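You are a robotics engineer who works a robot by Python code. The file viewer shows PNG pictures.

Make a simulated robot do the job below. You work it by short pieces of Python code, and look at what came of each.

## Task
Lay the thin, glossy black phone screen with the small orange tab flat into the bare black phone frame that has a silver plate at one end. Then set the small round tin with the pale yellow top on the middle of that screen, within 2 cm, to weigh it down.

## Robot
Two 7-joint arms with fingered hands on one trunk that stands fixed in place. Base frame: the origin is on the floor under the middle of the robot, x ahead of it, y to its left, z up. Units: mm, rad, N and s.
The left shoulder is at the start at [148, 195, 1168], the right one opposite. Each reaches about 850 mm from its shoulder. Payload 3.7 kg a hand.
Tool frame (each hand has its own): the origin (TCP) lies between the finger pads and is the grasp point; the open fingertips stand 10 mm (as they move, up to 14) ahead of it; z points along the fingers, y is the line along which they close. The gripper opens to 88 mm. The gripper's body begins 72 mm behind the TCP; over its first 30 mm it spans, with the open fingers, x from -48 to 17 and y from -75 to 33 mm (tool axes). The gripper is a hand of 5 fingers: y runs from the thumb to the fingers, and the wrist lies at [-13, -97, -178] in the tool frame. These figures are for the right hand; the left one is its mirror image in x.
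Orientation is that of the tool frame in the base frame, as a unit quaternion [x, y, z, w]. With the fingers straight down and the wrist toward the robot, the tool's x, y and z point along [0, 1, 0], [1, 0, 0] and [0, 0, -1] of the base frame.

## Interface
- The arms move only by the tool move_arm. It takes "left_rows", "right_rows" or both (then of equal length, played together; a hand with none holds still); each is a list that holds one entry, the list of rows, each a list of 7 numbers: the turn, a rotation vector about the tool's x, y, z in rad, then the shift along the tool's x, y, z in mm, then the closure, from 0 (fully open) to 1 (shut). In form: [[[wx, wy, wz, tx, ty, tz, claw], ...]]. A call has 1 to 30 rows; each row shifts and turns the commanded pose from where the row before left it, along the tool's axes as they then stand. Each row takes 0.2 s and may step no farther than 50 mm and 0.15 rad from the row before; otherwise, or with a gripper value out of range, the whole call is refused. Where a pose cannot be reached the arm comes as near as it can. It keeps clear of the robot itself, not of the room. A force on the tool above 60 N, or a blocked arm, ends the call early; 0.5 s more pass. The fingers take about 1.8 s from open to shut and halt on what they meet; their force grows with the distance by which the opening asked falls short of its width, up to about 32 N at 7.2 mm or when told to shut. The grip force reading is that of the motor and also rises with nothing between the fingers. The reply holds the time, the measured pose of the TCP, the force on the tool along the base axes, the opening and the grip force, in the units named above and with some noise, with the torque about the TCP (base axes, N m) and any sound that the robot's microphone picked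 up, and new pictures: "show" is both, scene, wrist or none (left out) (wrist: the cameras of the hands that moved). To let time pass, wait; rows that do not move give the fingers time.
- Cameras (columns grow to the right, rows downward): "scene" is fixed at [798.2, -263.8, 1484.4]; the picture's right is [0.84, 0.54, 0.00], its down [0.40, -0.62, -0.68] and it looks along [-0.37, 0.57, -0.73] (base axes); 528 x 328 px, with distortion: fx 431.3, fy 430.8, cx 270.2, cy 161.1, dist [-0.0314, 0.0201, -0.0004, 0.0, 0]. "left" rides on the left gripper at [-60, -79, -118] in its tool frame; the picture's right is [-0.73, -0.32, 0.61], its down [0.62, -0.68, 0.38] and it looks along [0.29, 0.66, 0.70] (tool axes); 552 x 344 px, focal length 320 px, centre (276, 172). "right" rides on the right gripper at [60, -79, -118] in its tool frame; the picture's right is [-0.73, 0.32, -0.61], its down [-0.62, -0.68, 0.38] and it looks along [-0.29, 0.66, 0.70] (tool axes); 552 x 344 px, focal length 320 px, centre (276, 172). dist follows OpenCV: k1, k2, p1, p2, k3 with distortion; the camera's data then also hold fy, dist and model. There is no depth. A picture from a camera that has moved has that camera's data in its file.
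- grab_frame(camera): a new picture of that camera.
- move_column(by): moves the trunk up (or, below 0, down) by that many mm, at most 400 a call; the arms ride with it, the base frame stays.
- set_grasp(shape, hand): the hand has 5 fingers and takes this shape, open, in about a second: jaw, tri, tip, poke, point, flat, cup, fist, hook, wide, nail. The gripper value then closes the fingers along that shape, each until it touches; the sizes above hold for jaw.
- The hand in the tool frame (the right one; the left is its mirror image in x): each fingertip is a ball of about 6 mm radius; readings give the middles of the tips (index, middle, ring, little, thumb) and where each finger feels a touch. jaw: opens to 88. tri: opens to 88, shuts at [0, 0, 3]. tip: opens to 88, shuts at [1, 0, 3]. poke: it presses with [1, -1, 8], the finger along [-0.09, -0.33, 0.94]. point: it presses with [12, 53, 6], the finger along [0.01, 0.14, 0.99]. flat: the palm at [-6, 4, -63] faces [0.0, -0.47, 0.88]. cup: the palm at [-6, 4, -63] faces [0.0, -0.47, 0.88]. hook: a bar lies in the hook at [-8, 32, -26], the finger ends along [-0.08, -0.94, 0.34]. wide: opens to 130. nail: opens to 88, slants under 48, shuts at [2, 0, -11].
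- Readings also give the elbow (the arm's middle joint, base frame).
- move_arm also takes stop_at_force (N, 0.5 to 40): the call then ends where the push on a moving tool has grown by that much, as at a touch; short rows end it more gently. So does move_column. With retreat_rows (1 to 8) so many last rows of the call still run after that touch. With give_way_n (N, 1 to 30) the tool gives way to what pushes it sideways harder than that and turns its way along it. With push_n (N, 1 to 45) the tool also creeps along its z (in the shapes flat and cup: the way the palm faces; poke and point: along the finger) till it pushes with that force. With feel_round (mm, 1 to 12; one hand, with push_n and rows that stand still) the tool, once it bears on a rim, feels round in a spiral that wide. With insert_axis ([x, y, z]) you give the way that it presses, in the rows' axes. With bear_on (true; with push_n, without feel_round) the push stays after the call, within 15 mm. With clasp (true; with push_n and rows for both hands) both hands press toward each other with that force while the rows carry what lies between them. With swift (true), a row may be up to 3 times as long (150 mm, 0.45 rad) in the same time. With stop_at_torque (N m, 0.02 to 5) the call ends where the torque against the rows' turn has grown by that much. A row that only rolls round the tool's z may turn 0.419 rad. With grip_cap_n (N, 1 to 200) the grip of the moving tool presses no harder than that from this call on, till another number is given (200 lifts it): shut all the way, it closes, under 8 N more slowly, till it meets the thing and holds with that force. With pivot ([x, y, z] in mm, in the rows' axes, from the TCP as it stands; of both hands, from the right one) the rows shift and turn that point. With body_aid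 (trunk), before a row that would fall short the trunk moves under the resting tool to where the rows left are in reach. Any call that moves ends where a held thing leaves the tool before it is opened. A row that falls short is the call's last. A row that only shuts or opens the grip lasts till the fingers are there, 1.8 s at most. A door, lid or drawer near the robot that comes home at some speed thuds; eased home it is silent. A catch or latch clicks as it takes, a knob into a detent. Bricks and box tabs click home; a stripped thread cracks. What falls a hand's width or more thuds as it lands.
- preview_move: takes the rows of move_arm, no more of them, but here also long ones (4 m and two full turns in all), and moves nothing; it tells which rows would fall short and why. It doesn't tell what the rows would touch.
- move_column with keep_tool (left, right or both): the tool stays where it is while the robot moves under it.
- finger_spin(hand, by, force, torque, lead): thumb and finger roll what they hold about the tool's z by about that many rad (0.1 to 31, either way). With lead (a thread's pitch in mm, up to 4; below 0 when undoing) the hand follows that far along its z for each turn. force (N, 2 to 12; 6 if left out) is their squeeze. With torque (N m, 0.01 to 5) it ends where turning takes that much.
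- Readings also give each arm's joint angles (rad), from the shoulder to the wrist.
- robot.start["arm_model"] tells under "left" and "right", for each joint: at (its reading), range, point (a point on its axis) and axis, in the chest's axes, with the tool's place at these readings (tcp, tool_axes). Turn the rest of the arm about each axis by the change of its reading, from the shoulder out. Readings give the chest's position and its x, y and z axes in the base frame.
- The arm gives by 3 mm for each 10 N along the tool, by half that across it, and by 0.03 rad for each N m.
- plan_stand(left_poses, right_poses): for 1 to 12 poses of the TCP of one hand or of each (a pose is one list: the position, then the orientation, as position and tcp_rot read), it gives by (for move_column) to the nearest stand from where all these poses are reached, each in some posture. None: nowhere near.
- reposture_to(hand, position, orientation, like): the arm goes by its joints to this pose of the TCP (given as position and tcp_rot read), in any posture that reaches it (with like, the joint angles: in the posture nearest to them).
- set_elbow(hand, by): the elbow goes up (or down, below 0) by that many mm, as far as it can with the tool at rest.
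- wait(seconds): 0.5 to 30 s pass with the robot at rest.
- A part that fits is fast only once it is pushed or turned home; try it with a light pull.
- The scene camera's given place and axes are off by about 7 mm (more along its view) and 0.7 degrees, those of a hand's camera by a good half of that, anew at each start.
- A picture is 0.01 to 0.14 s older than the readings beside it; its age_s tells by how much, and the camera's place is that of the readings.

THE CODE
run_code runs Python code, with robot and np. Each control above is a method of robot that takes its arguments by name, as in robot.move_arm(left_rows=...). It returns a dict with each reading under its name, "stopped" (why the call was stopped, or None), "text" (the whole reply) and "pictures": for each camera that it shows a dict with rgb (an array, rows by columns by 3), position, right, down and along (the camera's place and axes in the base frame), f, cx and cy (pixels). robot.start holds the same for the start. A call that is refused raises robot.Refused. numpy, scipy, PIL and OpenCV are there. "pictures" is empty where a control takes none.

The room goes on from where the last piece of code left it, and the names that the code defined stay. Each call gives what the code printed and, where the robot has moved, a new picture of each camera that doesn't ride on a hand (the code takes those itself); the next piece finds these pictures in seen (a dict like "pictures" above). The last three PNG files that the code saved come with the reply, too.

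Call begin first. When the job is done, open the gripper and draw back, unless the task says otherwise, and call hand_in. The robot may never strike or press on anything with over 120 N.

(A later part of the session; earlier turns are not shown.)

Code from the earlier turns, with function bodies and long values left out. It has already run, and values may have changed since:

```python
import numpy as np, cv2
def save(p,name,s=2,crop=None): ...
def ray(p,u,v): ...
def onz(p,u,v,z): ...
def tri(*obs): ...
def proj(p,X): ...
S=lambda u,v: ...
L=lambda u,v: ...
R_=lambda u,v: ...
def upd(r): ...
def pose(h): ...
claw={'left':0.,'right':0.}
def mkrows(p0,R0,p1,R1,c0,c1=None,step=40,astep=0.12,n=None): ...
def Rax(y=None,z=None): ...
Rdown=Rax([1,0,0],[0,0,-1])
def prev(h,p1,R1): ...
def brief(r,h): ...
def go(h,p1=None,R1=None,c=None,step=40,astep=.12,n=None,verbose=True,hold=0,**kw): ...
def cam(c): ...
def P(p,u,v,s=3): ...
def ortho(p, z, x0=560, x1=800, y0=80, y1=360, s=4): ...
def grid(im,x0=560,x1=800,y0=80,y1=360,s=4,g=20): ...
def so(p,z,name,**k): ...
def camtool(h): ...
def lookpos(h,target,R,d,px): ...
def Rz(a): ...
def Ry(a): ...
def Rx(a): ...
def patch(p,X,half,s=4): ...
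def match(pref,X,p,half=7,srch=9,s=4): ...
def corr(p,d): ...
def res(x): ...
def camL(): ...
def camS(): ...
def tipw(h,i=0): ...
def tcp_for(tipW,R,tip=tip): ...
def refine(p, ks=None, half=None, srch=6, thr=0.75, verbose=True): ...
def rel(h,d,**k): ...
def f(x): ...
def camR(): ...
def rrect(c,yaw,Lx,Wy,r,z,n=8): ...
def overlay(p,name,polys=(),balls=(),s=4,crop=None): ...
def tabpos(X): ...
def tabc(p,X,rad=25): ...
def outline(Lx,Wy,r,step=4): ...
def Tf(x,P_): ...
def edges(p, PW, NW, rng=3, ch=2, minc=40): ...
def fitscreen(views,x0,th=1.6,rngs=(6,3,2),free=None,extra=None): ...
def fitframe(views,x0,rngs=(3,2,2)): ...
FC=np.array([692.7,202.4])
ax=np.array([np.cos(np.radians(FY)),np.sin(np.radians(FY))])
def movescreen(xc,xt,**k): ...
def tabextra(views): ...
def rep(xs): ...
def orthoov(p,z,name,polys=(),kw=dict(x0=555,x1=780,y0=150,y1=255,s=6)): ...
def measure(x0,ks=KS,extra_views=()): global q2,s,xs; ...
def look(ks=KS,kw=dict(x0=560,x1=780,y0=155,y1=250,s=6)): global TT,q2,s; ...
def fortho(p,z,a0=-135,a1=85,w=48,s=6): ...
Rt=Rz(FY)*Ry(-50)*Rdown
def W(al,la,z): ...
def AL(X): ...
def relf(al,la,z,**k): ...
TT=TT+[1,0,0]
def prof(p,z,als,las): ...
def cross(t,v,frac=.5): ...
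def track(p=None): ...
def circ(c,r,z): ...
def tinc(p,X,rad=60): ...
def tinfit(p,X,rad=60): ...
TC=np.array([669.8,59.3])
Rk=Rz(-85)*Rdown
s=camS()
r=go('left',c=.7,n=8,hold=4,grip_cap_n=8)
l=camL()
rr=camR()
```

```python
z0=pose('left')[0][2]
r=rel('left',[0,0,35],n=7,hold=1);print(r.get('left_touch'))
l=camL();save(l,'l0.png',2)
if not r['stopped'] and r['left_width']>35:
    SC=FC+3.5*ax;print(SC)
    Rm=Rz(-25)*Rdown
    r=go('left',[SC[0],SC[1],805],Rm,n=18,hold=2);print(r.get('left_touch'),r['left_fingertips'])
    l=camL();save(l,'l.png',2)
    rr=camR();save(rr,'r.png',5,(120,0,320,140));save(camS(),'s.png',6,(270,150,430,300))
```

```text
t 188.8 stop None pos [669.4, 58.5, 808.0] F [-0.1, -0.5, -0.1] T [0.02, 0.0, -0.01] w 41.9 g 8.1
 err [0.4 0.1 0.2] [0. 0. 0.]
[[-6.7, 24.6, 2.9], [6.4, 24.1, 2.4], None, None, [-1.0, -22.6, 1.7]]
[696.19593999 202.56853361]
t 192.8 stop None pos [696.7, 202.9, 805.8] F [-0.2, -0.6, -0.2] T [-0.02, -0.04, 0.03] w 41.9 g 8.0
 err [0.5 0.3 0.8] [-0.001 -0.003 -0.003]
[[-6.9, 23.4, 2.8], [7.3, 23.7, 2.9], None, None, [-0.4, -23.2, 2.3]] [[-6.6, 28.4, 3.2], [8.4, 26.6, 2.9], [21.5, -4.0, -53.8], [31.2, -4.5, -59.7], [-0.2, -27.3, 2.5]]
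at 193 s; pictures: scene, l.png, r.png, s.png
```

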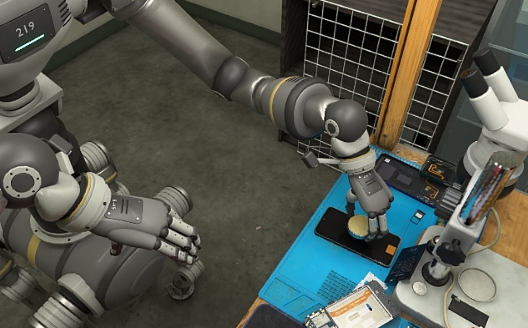

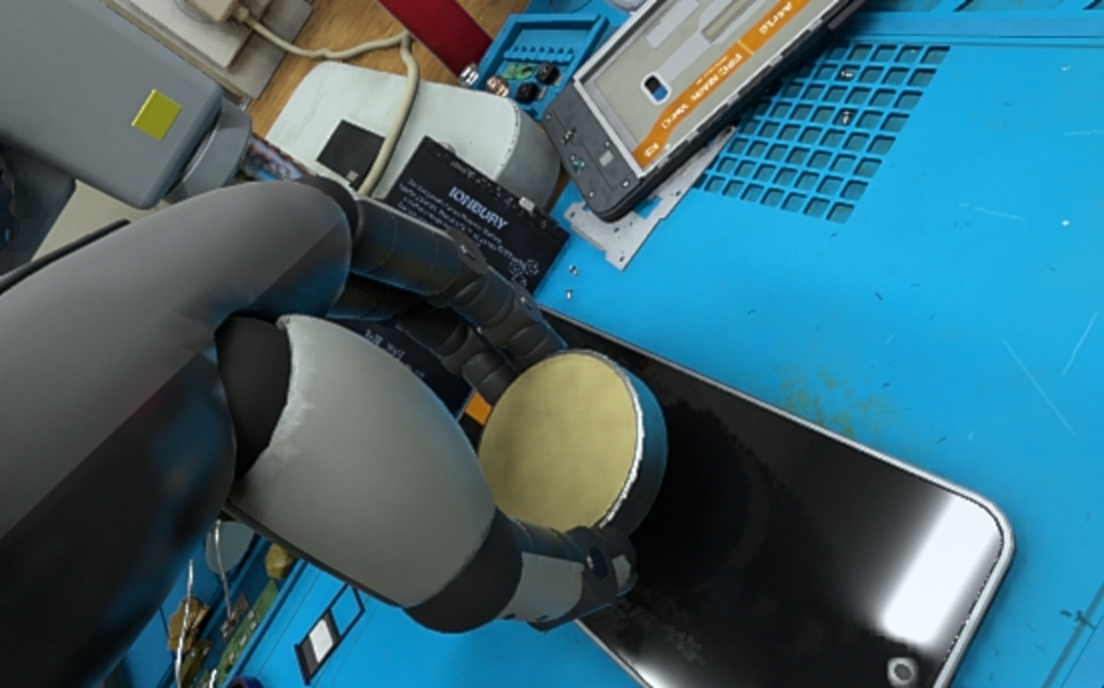

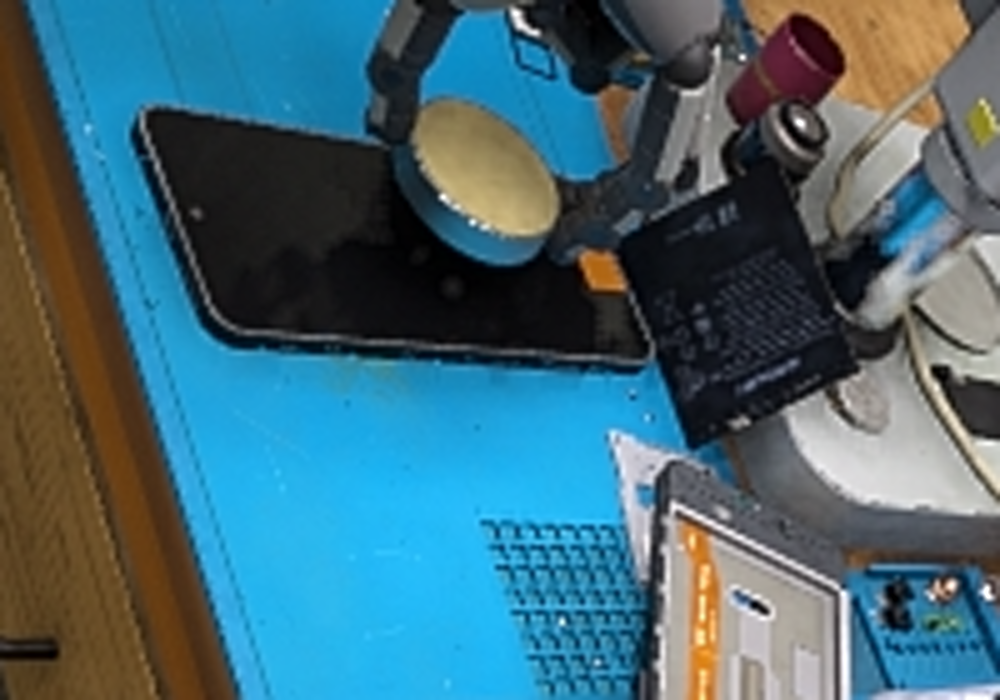

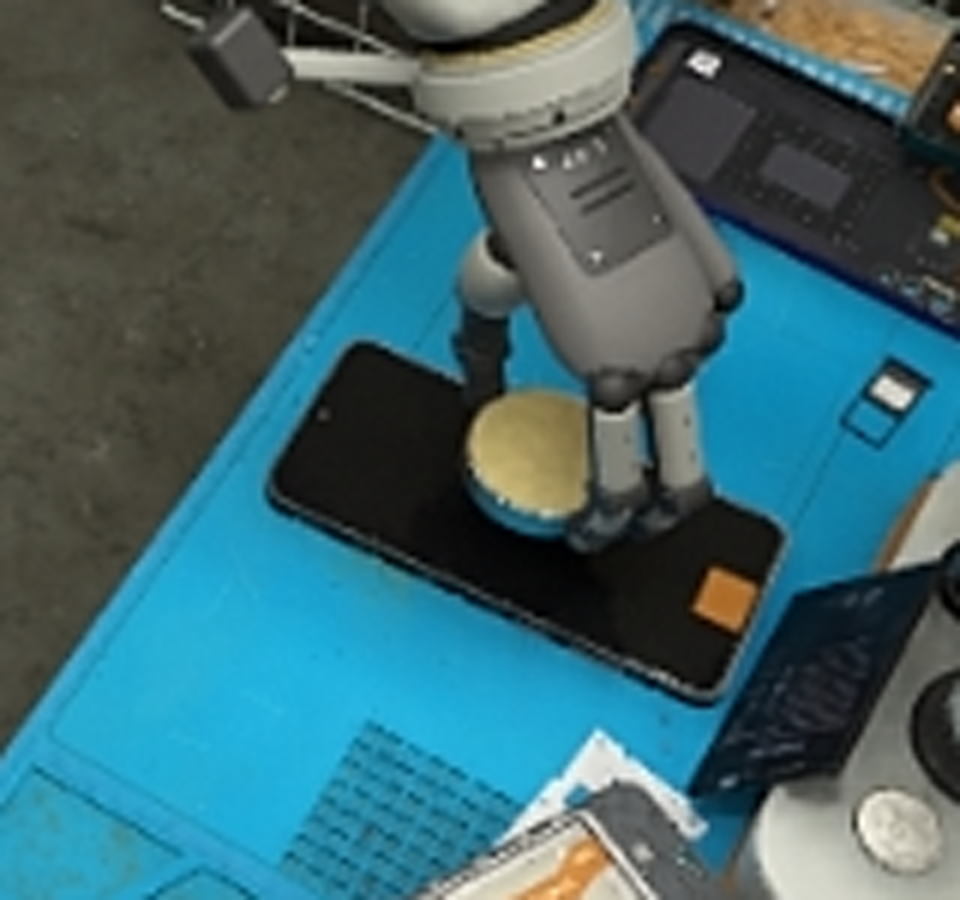

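```python
go('left',[SC[0],SC[1],790],Rm,n=5,stop_at_force=2.5)
r=go('left',[SC[0],SC[1],778.5],Rm,n=14,stop_at_force=2,verbose=False);brief(r,'left');print(r.get('left_touch'),r['left_fingertips'])
r=upd(robot.wait(seconds=.7));brief(r,'left')
l=camL();overlay(l,'l.png',[circ(SC,23.5,783)],[],4,(200,100,420,344))
rr=camR();overlay(rr,'r.png',[circ(SC,23.5,783)],[],8,(140,0,280,100))
```

```text
t 194.2 stop None pos [695.5, 202.6, 791.2] F [-0.1, 1.3, -1.4] T [0.0, 0.03, 0.01] w 41.9 g 7.9
 err [-0.7  0.   1.2] [-0.001 -0.003 -0.003]
t 197.2 stop None pos [696.7, 202.3, 780.2] F [0.0, 0.0, 1.1] T [0.03, 0.0, -0.02] w 41.9 g 8.0
[[-7.5, 24.3, 2.5], [7.2, 23.5, 2.8], None, None, [-1.4, -22.4, 2.2]] [[-6.6, 28.4, 3.2], [8.4, 26.6, 2.9], [21.5, -4.0, -53.8], [31.2, -4.5, -59.7], [-0.2, -27.3, 2.5]]
t 197.9 stop None pos [696.5, 202.3, 780.1] F [-0.6, -0.5, 1.7] T [0.03, 0.03, 0.02] w 41.9 g 8.1
at 198 s; pictures: scene, l.png, r.png
```

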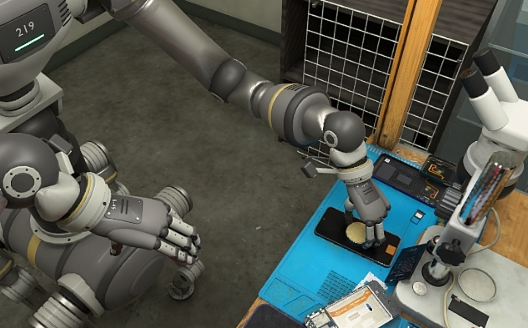

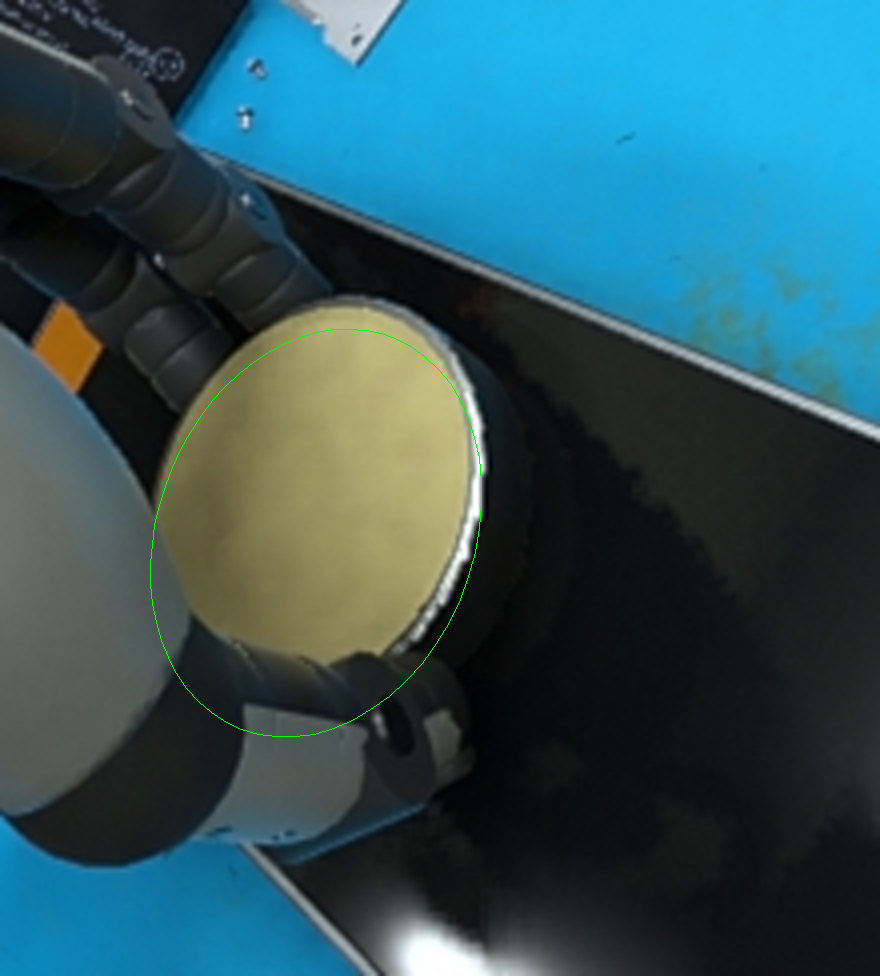

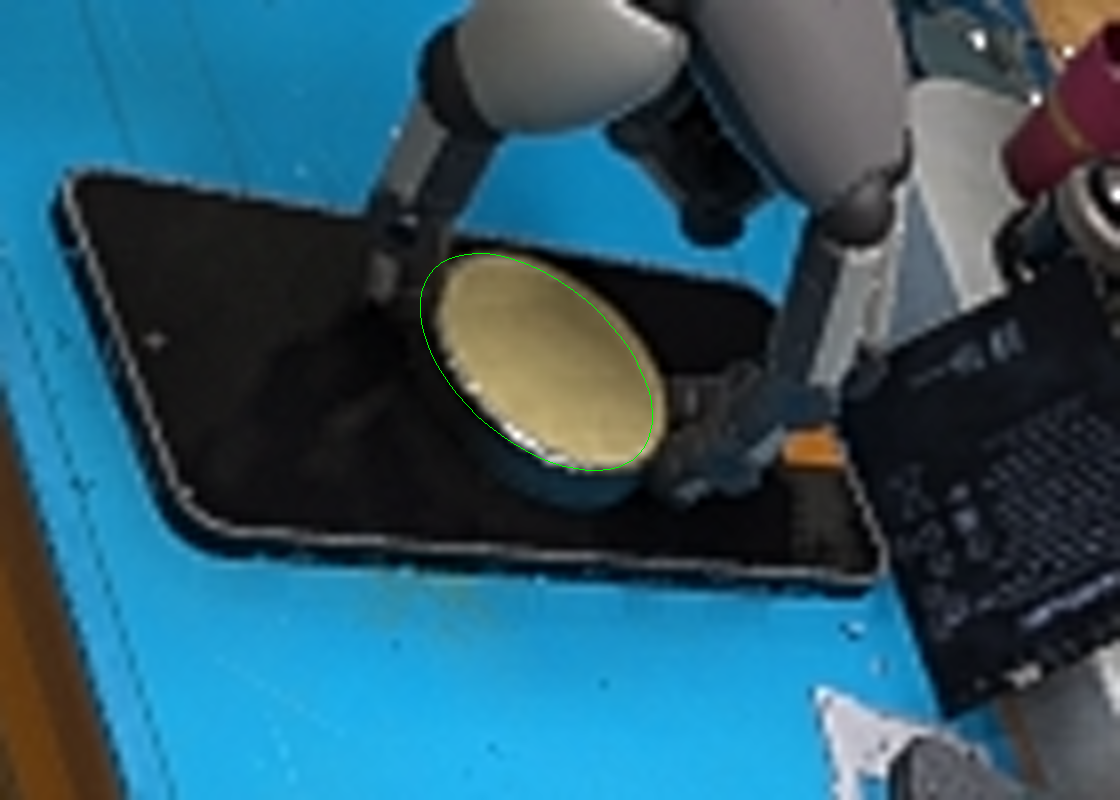

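```python
claw['left']=.55
r=go('left',c=.3,n=8,hold=2);print(r.get('left_touch'),r['left_fingertips'])
r=rel('left',[0,0,20],n=6);print(r.get('left_touch'))
r=rel('left',[0,0,40],n=3)
r=go('left',[570,260,880],Rdown,c=0);upd(robot.wait(seconds=1))
l=refine(camL(),ks=['dot','sim','plate','grid','md']);s=refine(camS(),ks=['dot','sim','plate','grid','md'],verbose=False)
save(l,'l.png',3,(230,0,552,260));save(s,'s.png',6,(270,150,430,300))
```

```text
t 200.3 stop None pos [696.7, 203.2, 779.7] F [-0.1, 1.1, -0.1] T [-0.02, -0.03, -0.02] w 62.6 g 0.0
 err [0.5 0.6 1.2] [-0.002 -0.004 -0.003]
None [[-8.3, 36.8, 4.1], [7.1, 38.3, 2.4], [20.9, -5.3, -48.0], [30.6, -6.6, -52.0], [0.3, -38.2, 3.1]]
t 201.9 stop None pos [696.6, 202.1, 800.5] F [0.1, -0.9, 0.4] T [-0.02, -0.01, 0.01] w 61.8 g 0.1
 err [ 0.4 -0.5  2. ] [-0.002 -0.004 -0.003]
None
t 202.9 stop None pos [695.8, 202.5, 839.4] F [0.0, 0.2, -0.4] T [-0.01, 0.01, 0.02] w 61.8 g 0.0
 err [-0.4 -0.1  0.9] [-0.002 -0.004 -0.003]
t 204.1 stop None pos [570.7, 261.6, 881.9] F [-0.2, 0.6, -0.2] T [0.02, 0.0, 0.0] w 82.0 g 0.0
 err [0.7 1.6 1.9] [ 0.001 -0.007  0.006]
[('grid', [0.1, 0.9]), ('plate', [0.1, 1.3]), ('dot', [0.2, 0.9])]
 dpos [-0.3 -0.1 -0.2] rot [ 0.0023  0.0018 -0.0003] res 0.7
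at 205 s; pictures: scene, l.png, s.png
```

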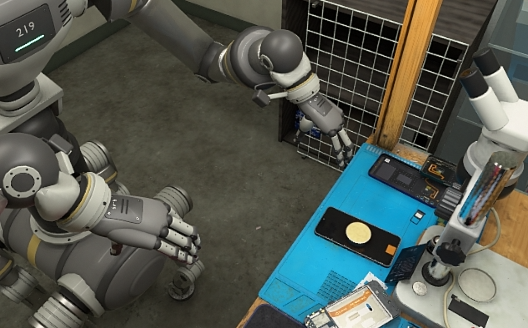

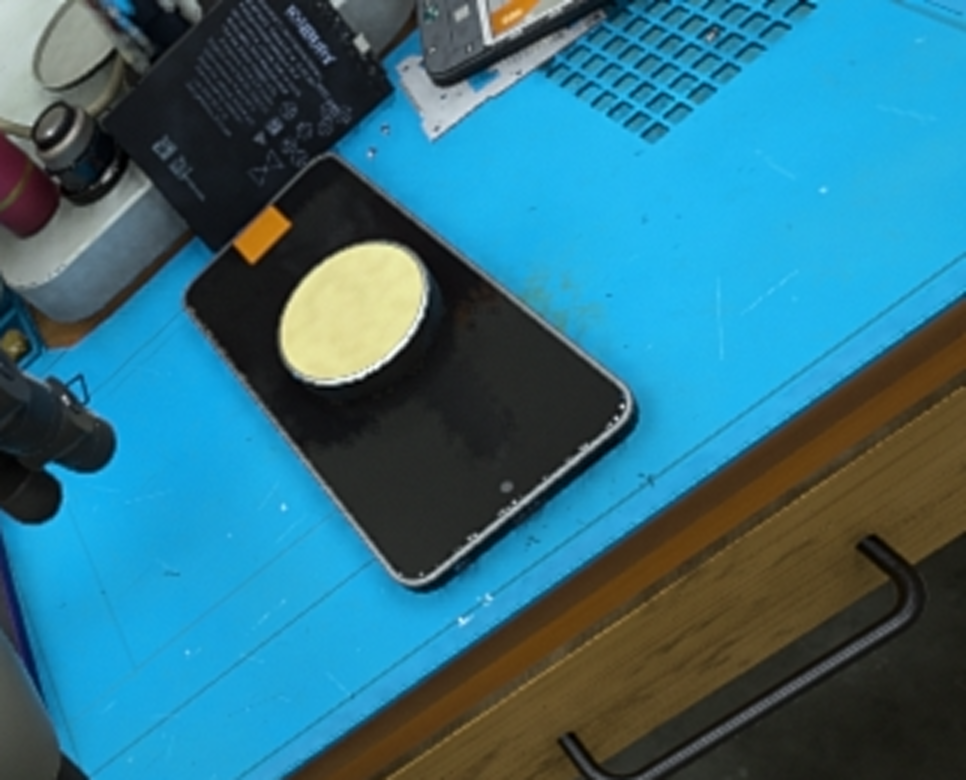

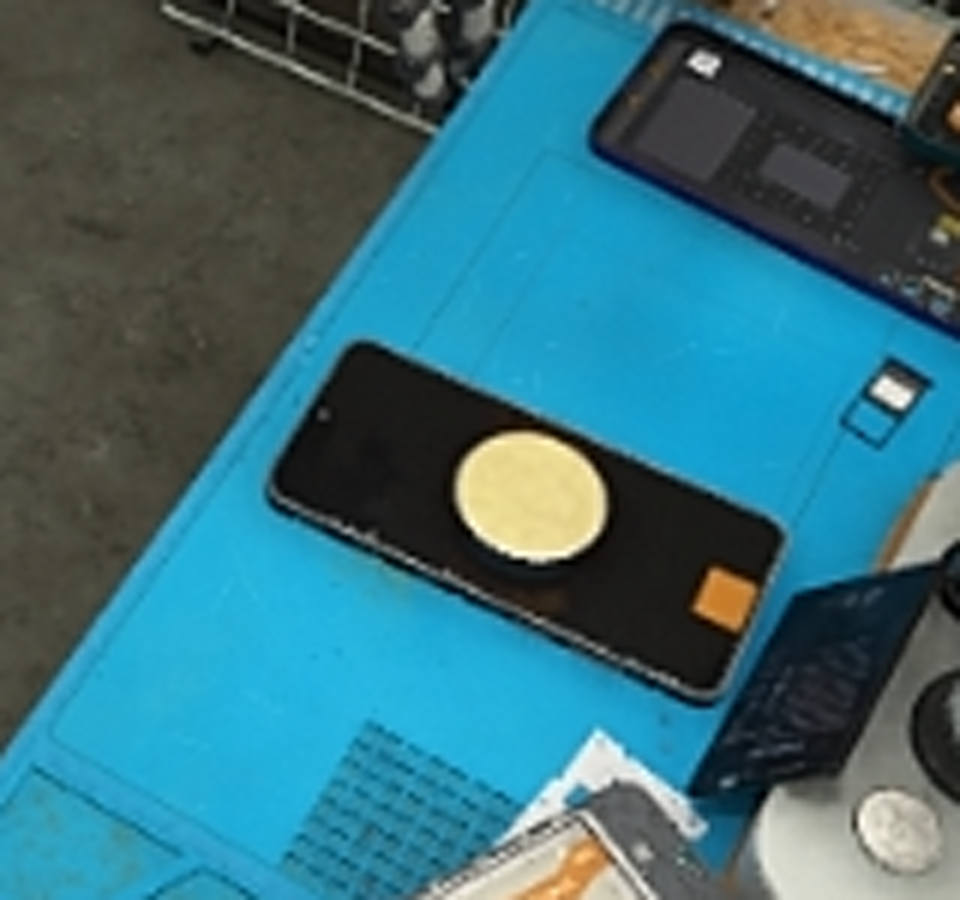

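```python
for nm,p,rad in(('l',l,60),('s',s,25)):
    t=tinfit(p,[*SC,782.7],rad);print(nm,t,'offset from the middle',np.linalg.norm(t[:2]-SC).round(1))
go('left',[560,255,835],Rt,c=.6)
go('left',[590,248,806],Rt,n=4,hold=1);upd(robot.wait(seconds=.6))
save(camL(),'l2.png',6,(270,110,480,320))
go('left',[510,280,860],Rt)
go('left',[480,320,990],Rdown,c=0)
upd(robot.set_grasp(shape='jaw',hand='left'));r=upd(robot.wait(seconds=4));brief(r,'left');brief(r,'right')
s=refine(camS(),ks=['dot','sim','plate','grid','md'],verbose=False);t=tinfit(s,[*SC,782.7],25);print(t,np.linalg.norm(t[:2]-SC).round(1),tabc(s,TT),proj(s,TT))
save(s,'s.png',4,(230,100,528,328));save(camL(),'l.png',2)
```

```text
l [698.6 200.3  22.8] offset from the middle 3.3
s [698.2 200.6  22.3] offset from the middle 2.8
t 209.5 stop None pos [558.6, 255.3, 836.2] F [0.0, 0.3, 0.8] T [-0.02, 0.01, 0.02] w 37.2 g 0.2
 err [-1.4  0.3  1.2] [ 0.003 -0.001 -0.001]
t 210.7 stop None pos [590.3, 249.0, 808.9] F [-0.4, -1.1, -0.3] T [0.01, 0.01, -0.01] w 34.5 g 0.1
 err [0.3 1.  2.9] [ 0.003  0.002 -0.   ]
t 212.3 stop None pos [510.5, 280.7, 860.4] F [0.3, 0.2, 0.5] T [0.02, -0.02, 0.0] w 34.5 g 0.0
 err [0.5 0.7 0.4] [ 0.001  0.003 -0.003]
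time: 213.5
left_position: [499.2, 295.6, 911.6]
left_tcp_rot: [0.671, 0.692, 0.193, 0.183]
left_ft_force: [0.1, 0.6, -0.4]
left_wrist_torque: [0.02, 0.04, -0.03]
left_width: 62.6
left_grasp_force: 0.1
left_shape: tri
left_fingertips: [[-6.7, 35.8, 3.7], [6.6, 36.0, 2.8], [21.4, -5.0, -46.4], [30.1, -7.4, -51.6], [-0.4, -37.1, 3.3]]
left_joint angles: [-0.159, 0.593, 0.26, 2.512, 0.222, -0.874, 0.475]
left_elbow: [46.1, 389.9, 915.4]
left hand out of reach, approached as far as the arm can: row 4 (row 4: joint 4 at its end (1 is at the shoulder); short by 17.0 mm and 0.105 rad)
right_position: [510.7, -100.3, 983.7]
right_tcp_rot: [0.423, 0.906, -0.001, 0.0]
right_ft_force: [0.9, -0.1, -0.7]
right_wrist_torque: [-0.01, 0.01, -0.02]
right_width: 87.7
right_grasp_force: 0.0
right_shape: jaw
right_fingertips: [[5.6, 49.0, 1.7], [-8.6, 49.7, 4.0], [-23.1, 49.3, -0.4], [-36.9, 48.3, -16.1], [-0.3, -50.2, 1.5]]
right_joint angles: [1.534, 0.988, -1.166, 2.372, 1.103, -1.257, 0.66]
right_elbow: [345.1, -458.9, 1100.6]
left joints allow a turn about the tool's z of: [0.873, 0.0]
trunk travel left (down, up): [-188.0, 227.0]
chest position: [131.0, 0.3, 1173.1]
chest axes: [[0.9426, -0.0001, -0.334], [0.0, 1.0, -0.0001], [0.334, 0.0001, 0.9426]]
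t 213.5 stop None pos [499.2, 295.6, 911.6] F [0.1, 0.6, -0.4] T [0.02, 0.04, -0.03] w 62.6 g 0.1
 err [ 19.2 -24.4 -78.4] [ 0.014 -0.538  0.03 ]
t 218.4 stop None pos [499.3, 295.5, 911.5] F [-0.4, 1.2, -0.6] T [0.0, -0.04, 0.03] w 82.3 g 0.1
t 218.4 stop None pos [510.7, -100.4, 983.8] F [-0.3, 0.2, -0.6] T [-0.01, 0.03, -0.02] w 87.7 g 0.1
[698.2 200.6  22.4] 2.8 [390.36923077 249.38461538] [[390.53787576 249.26529437]]
at 218 s; pictures: scene, l2.png, s.png, l.png
```

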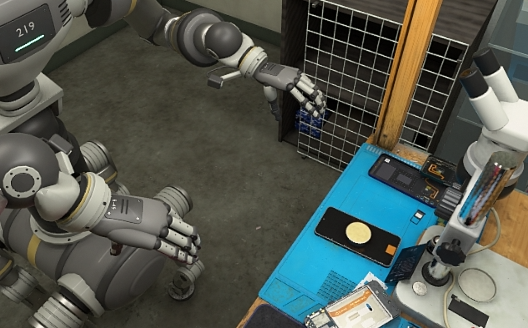

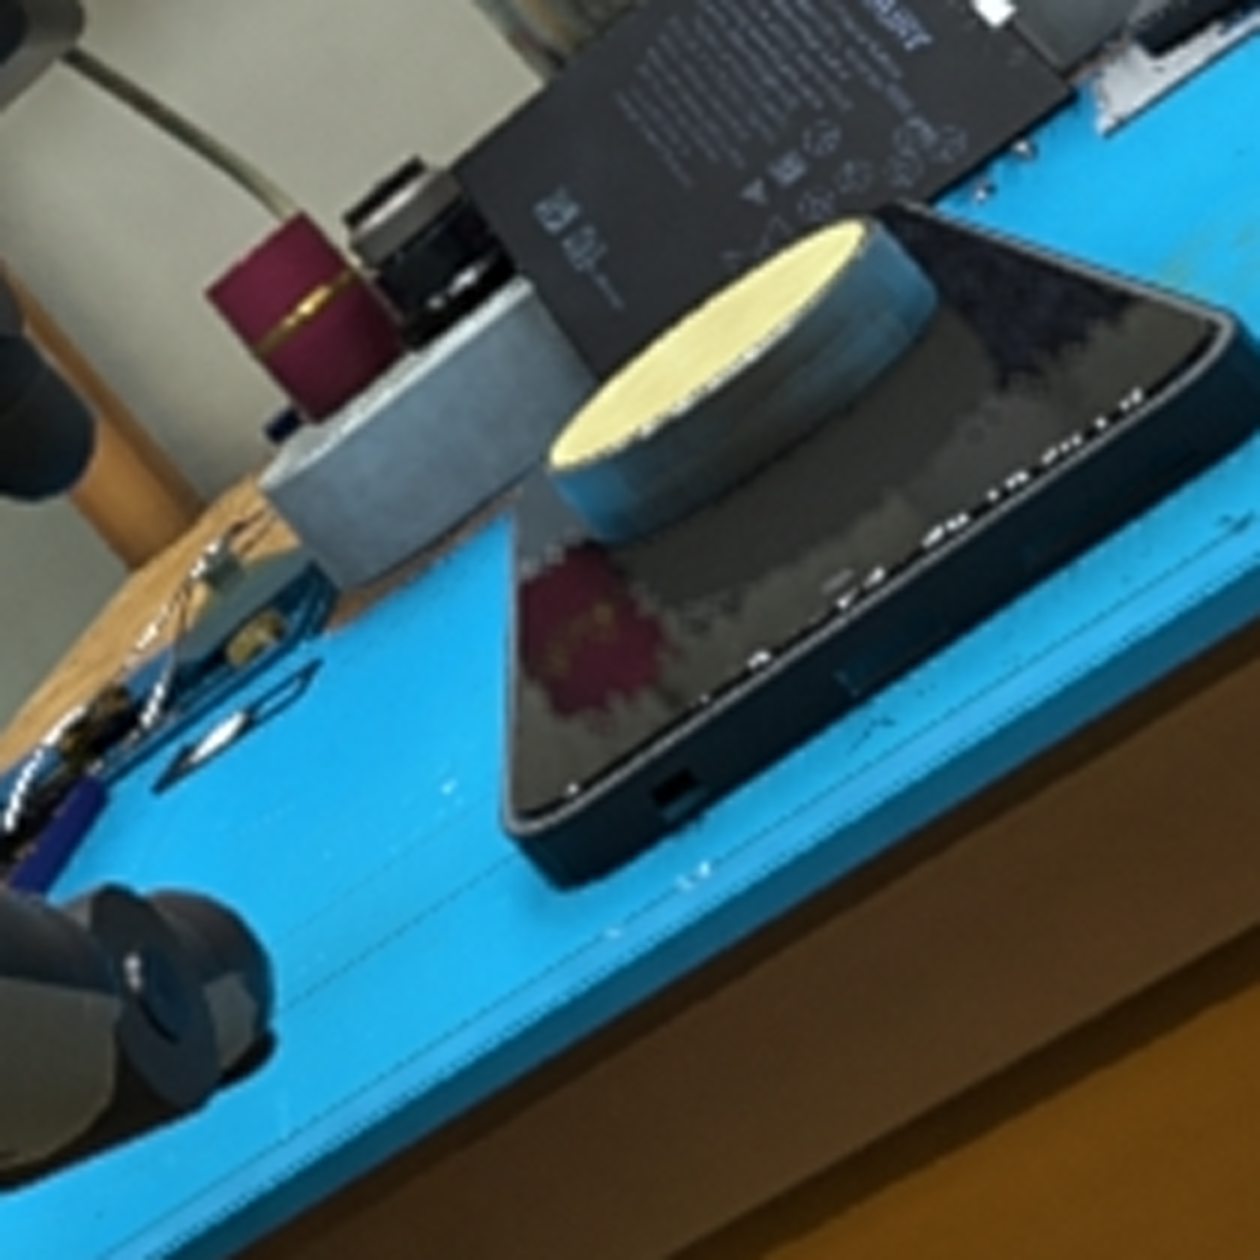

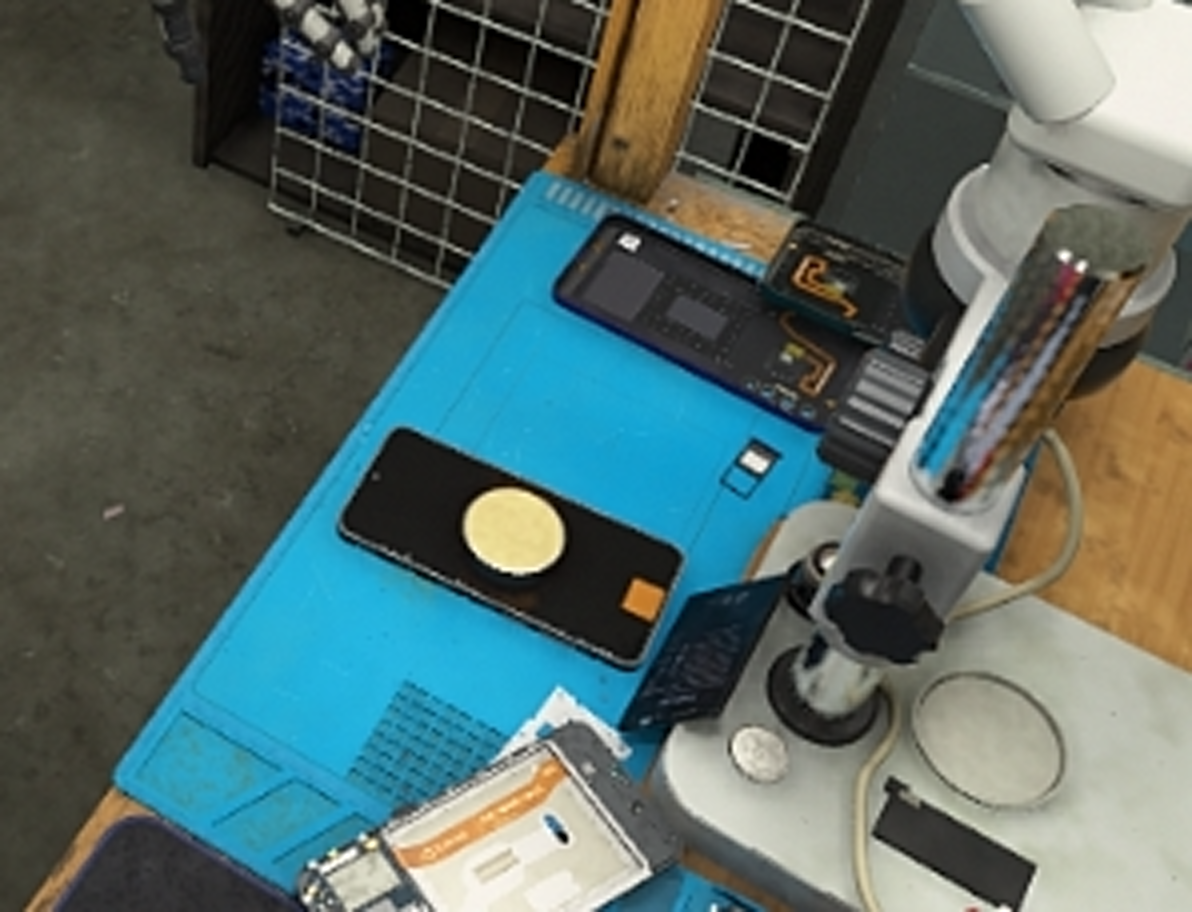

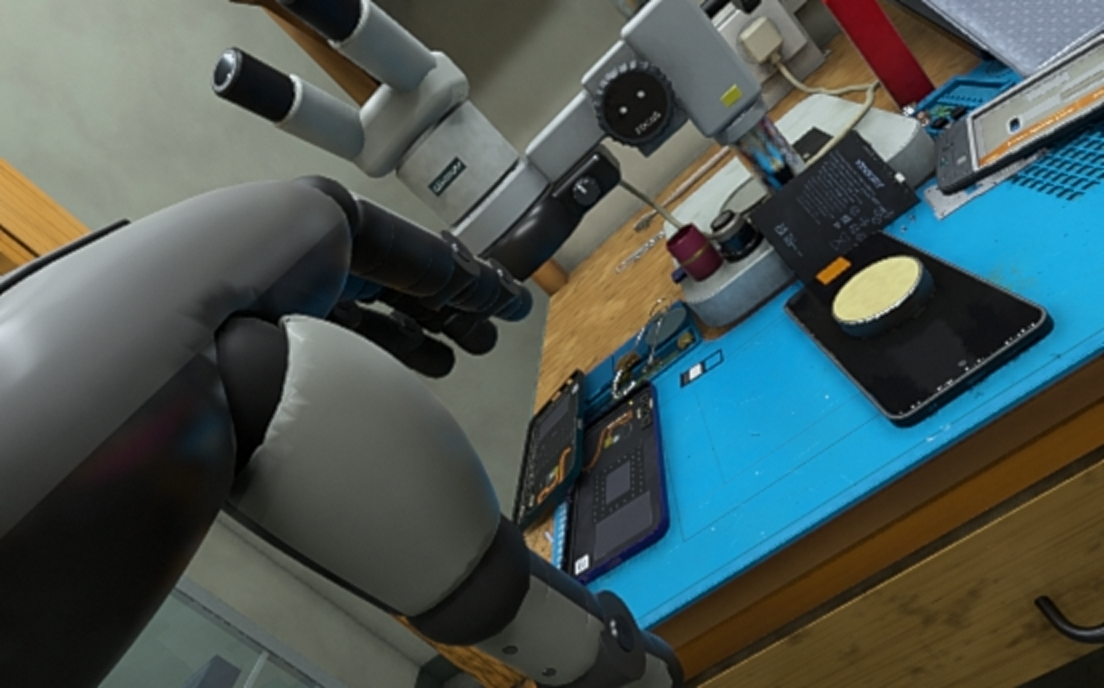

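Request:
hand_in()

```text
Handed in.
```

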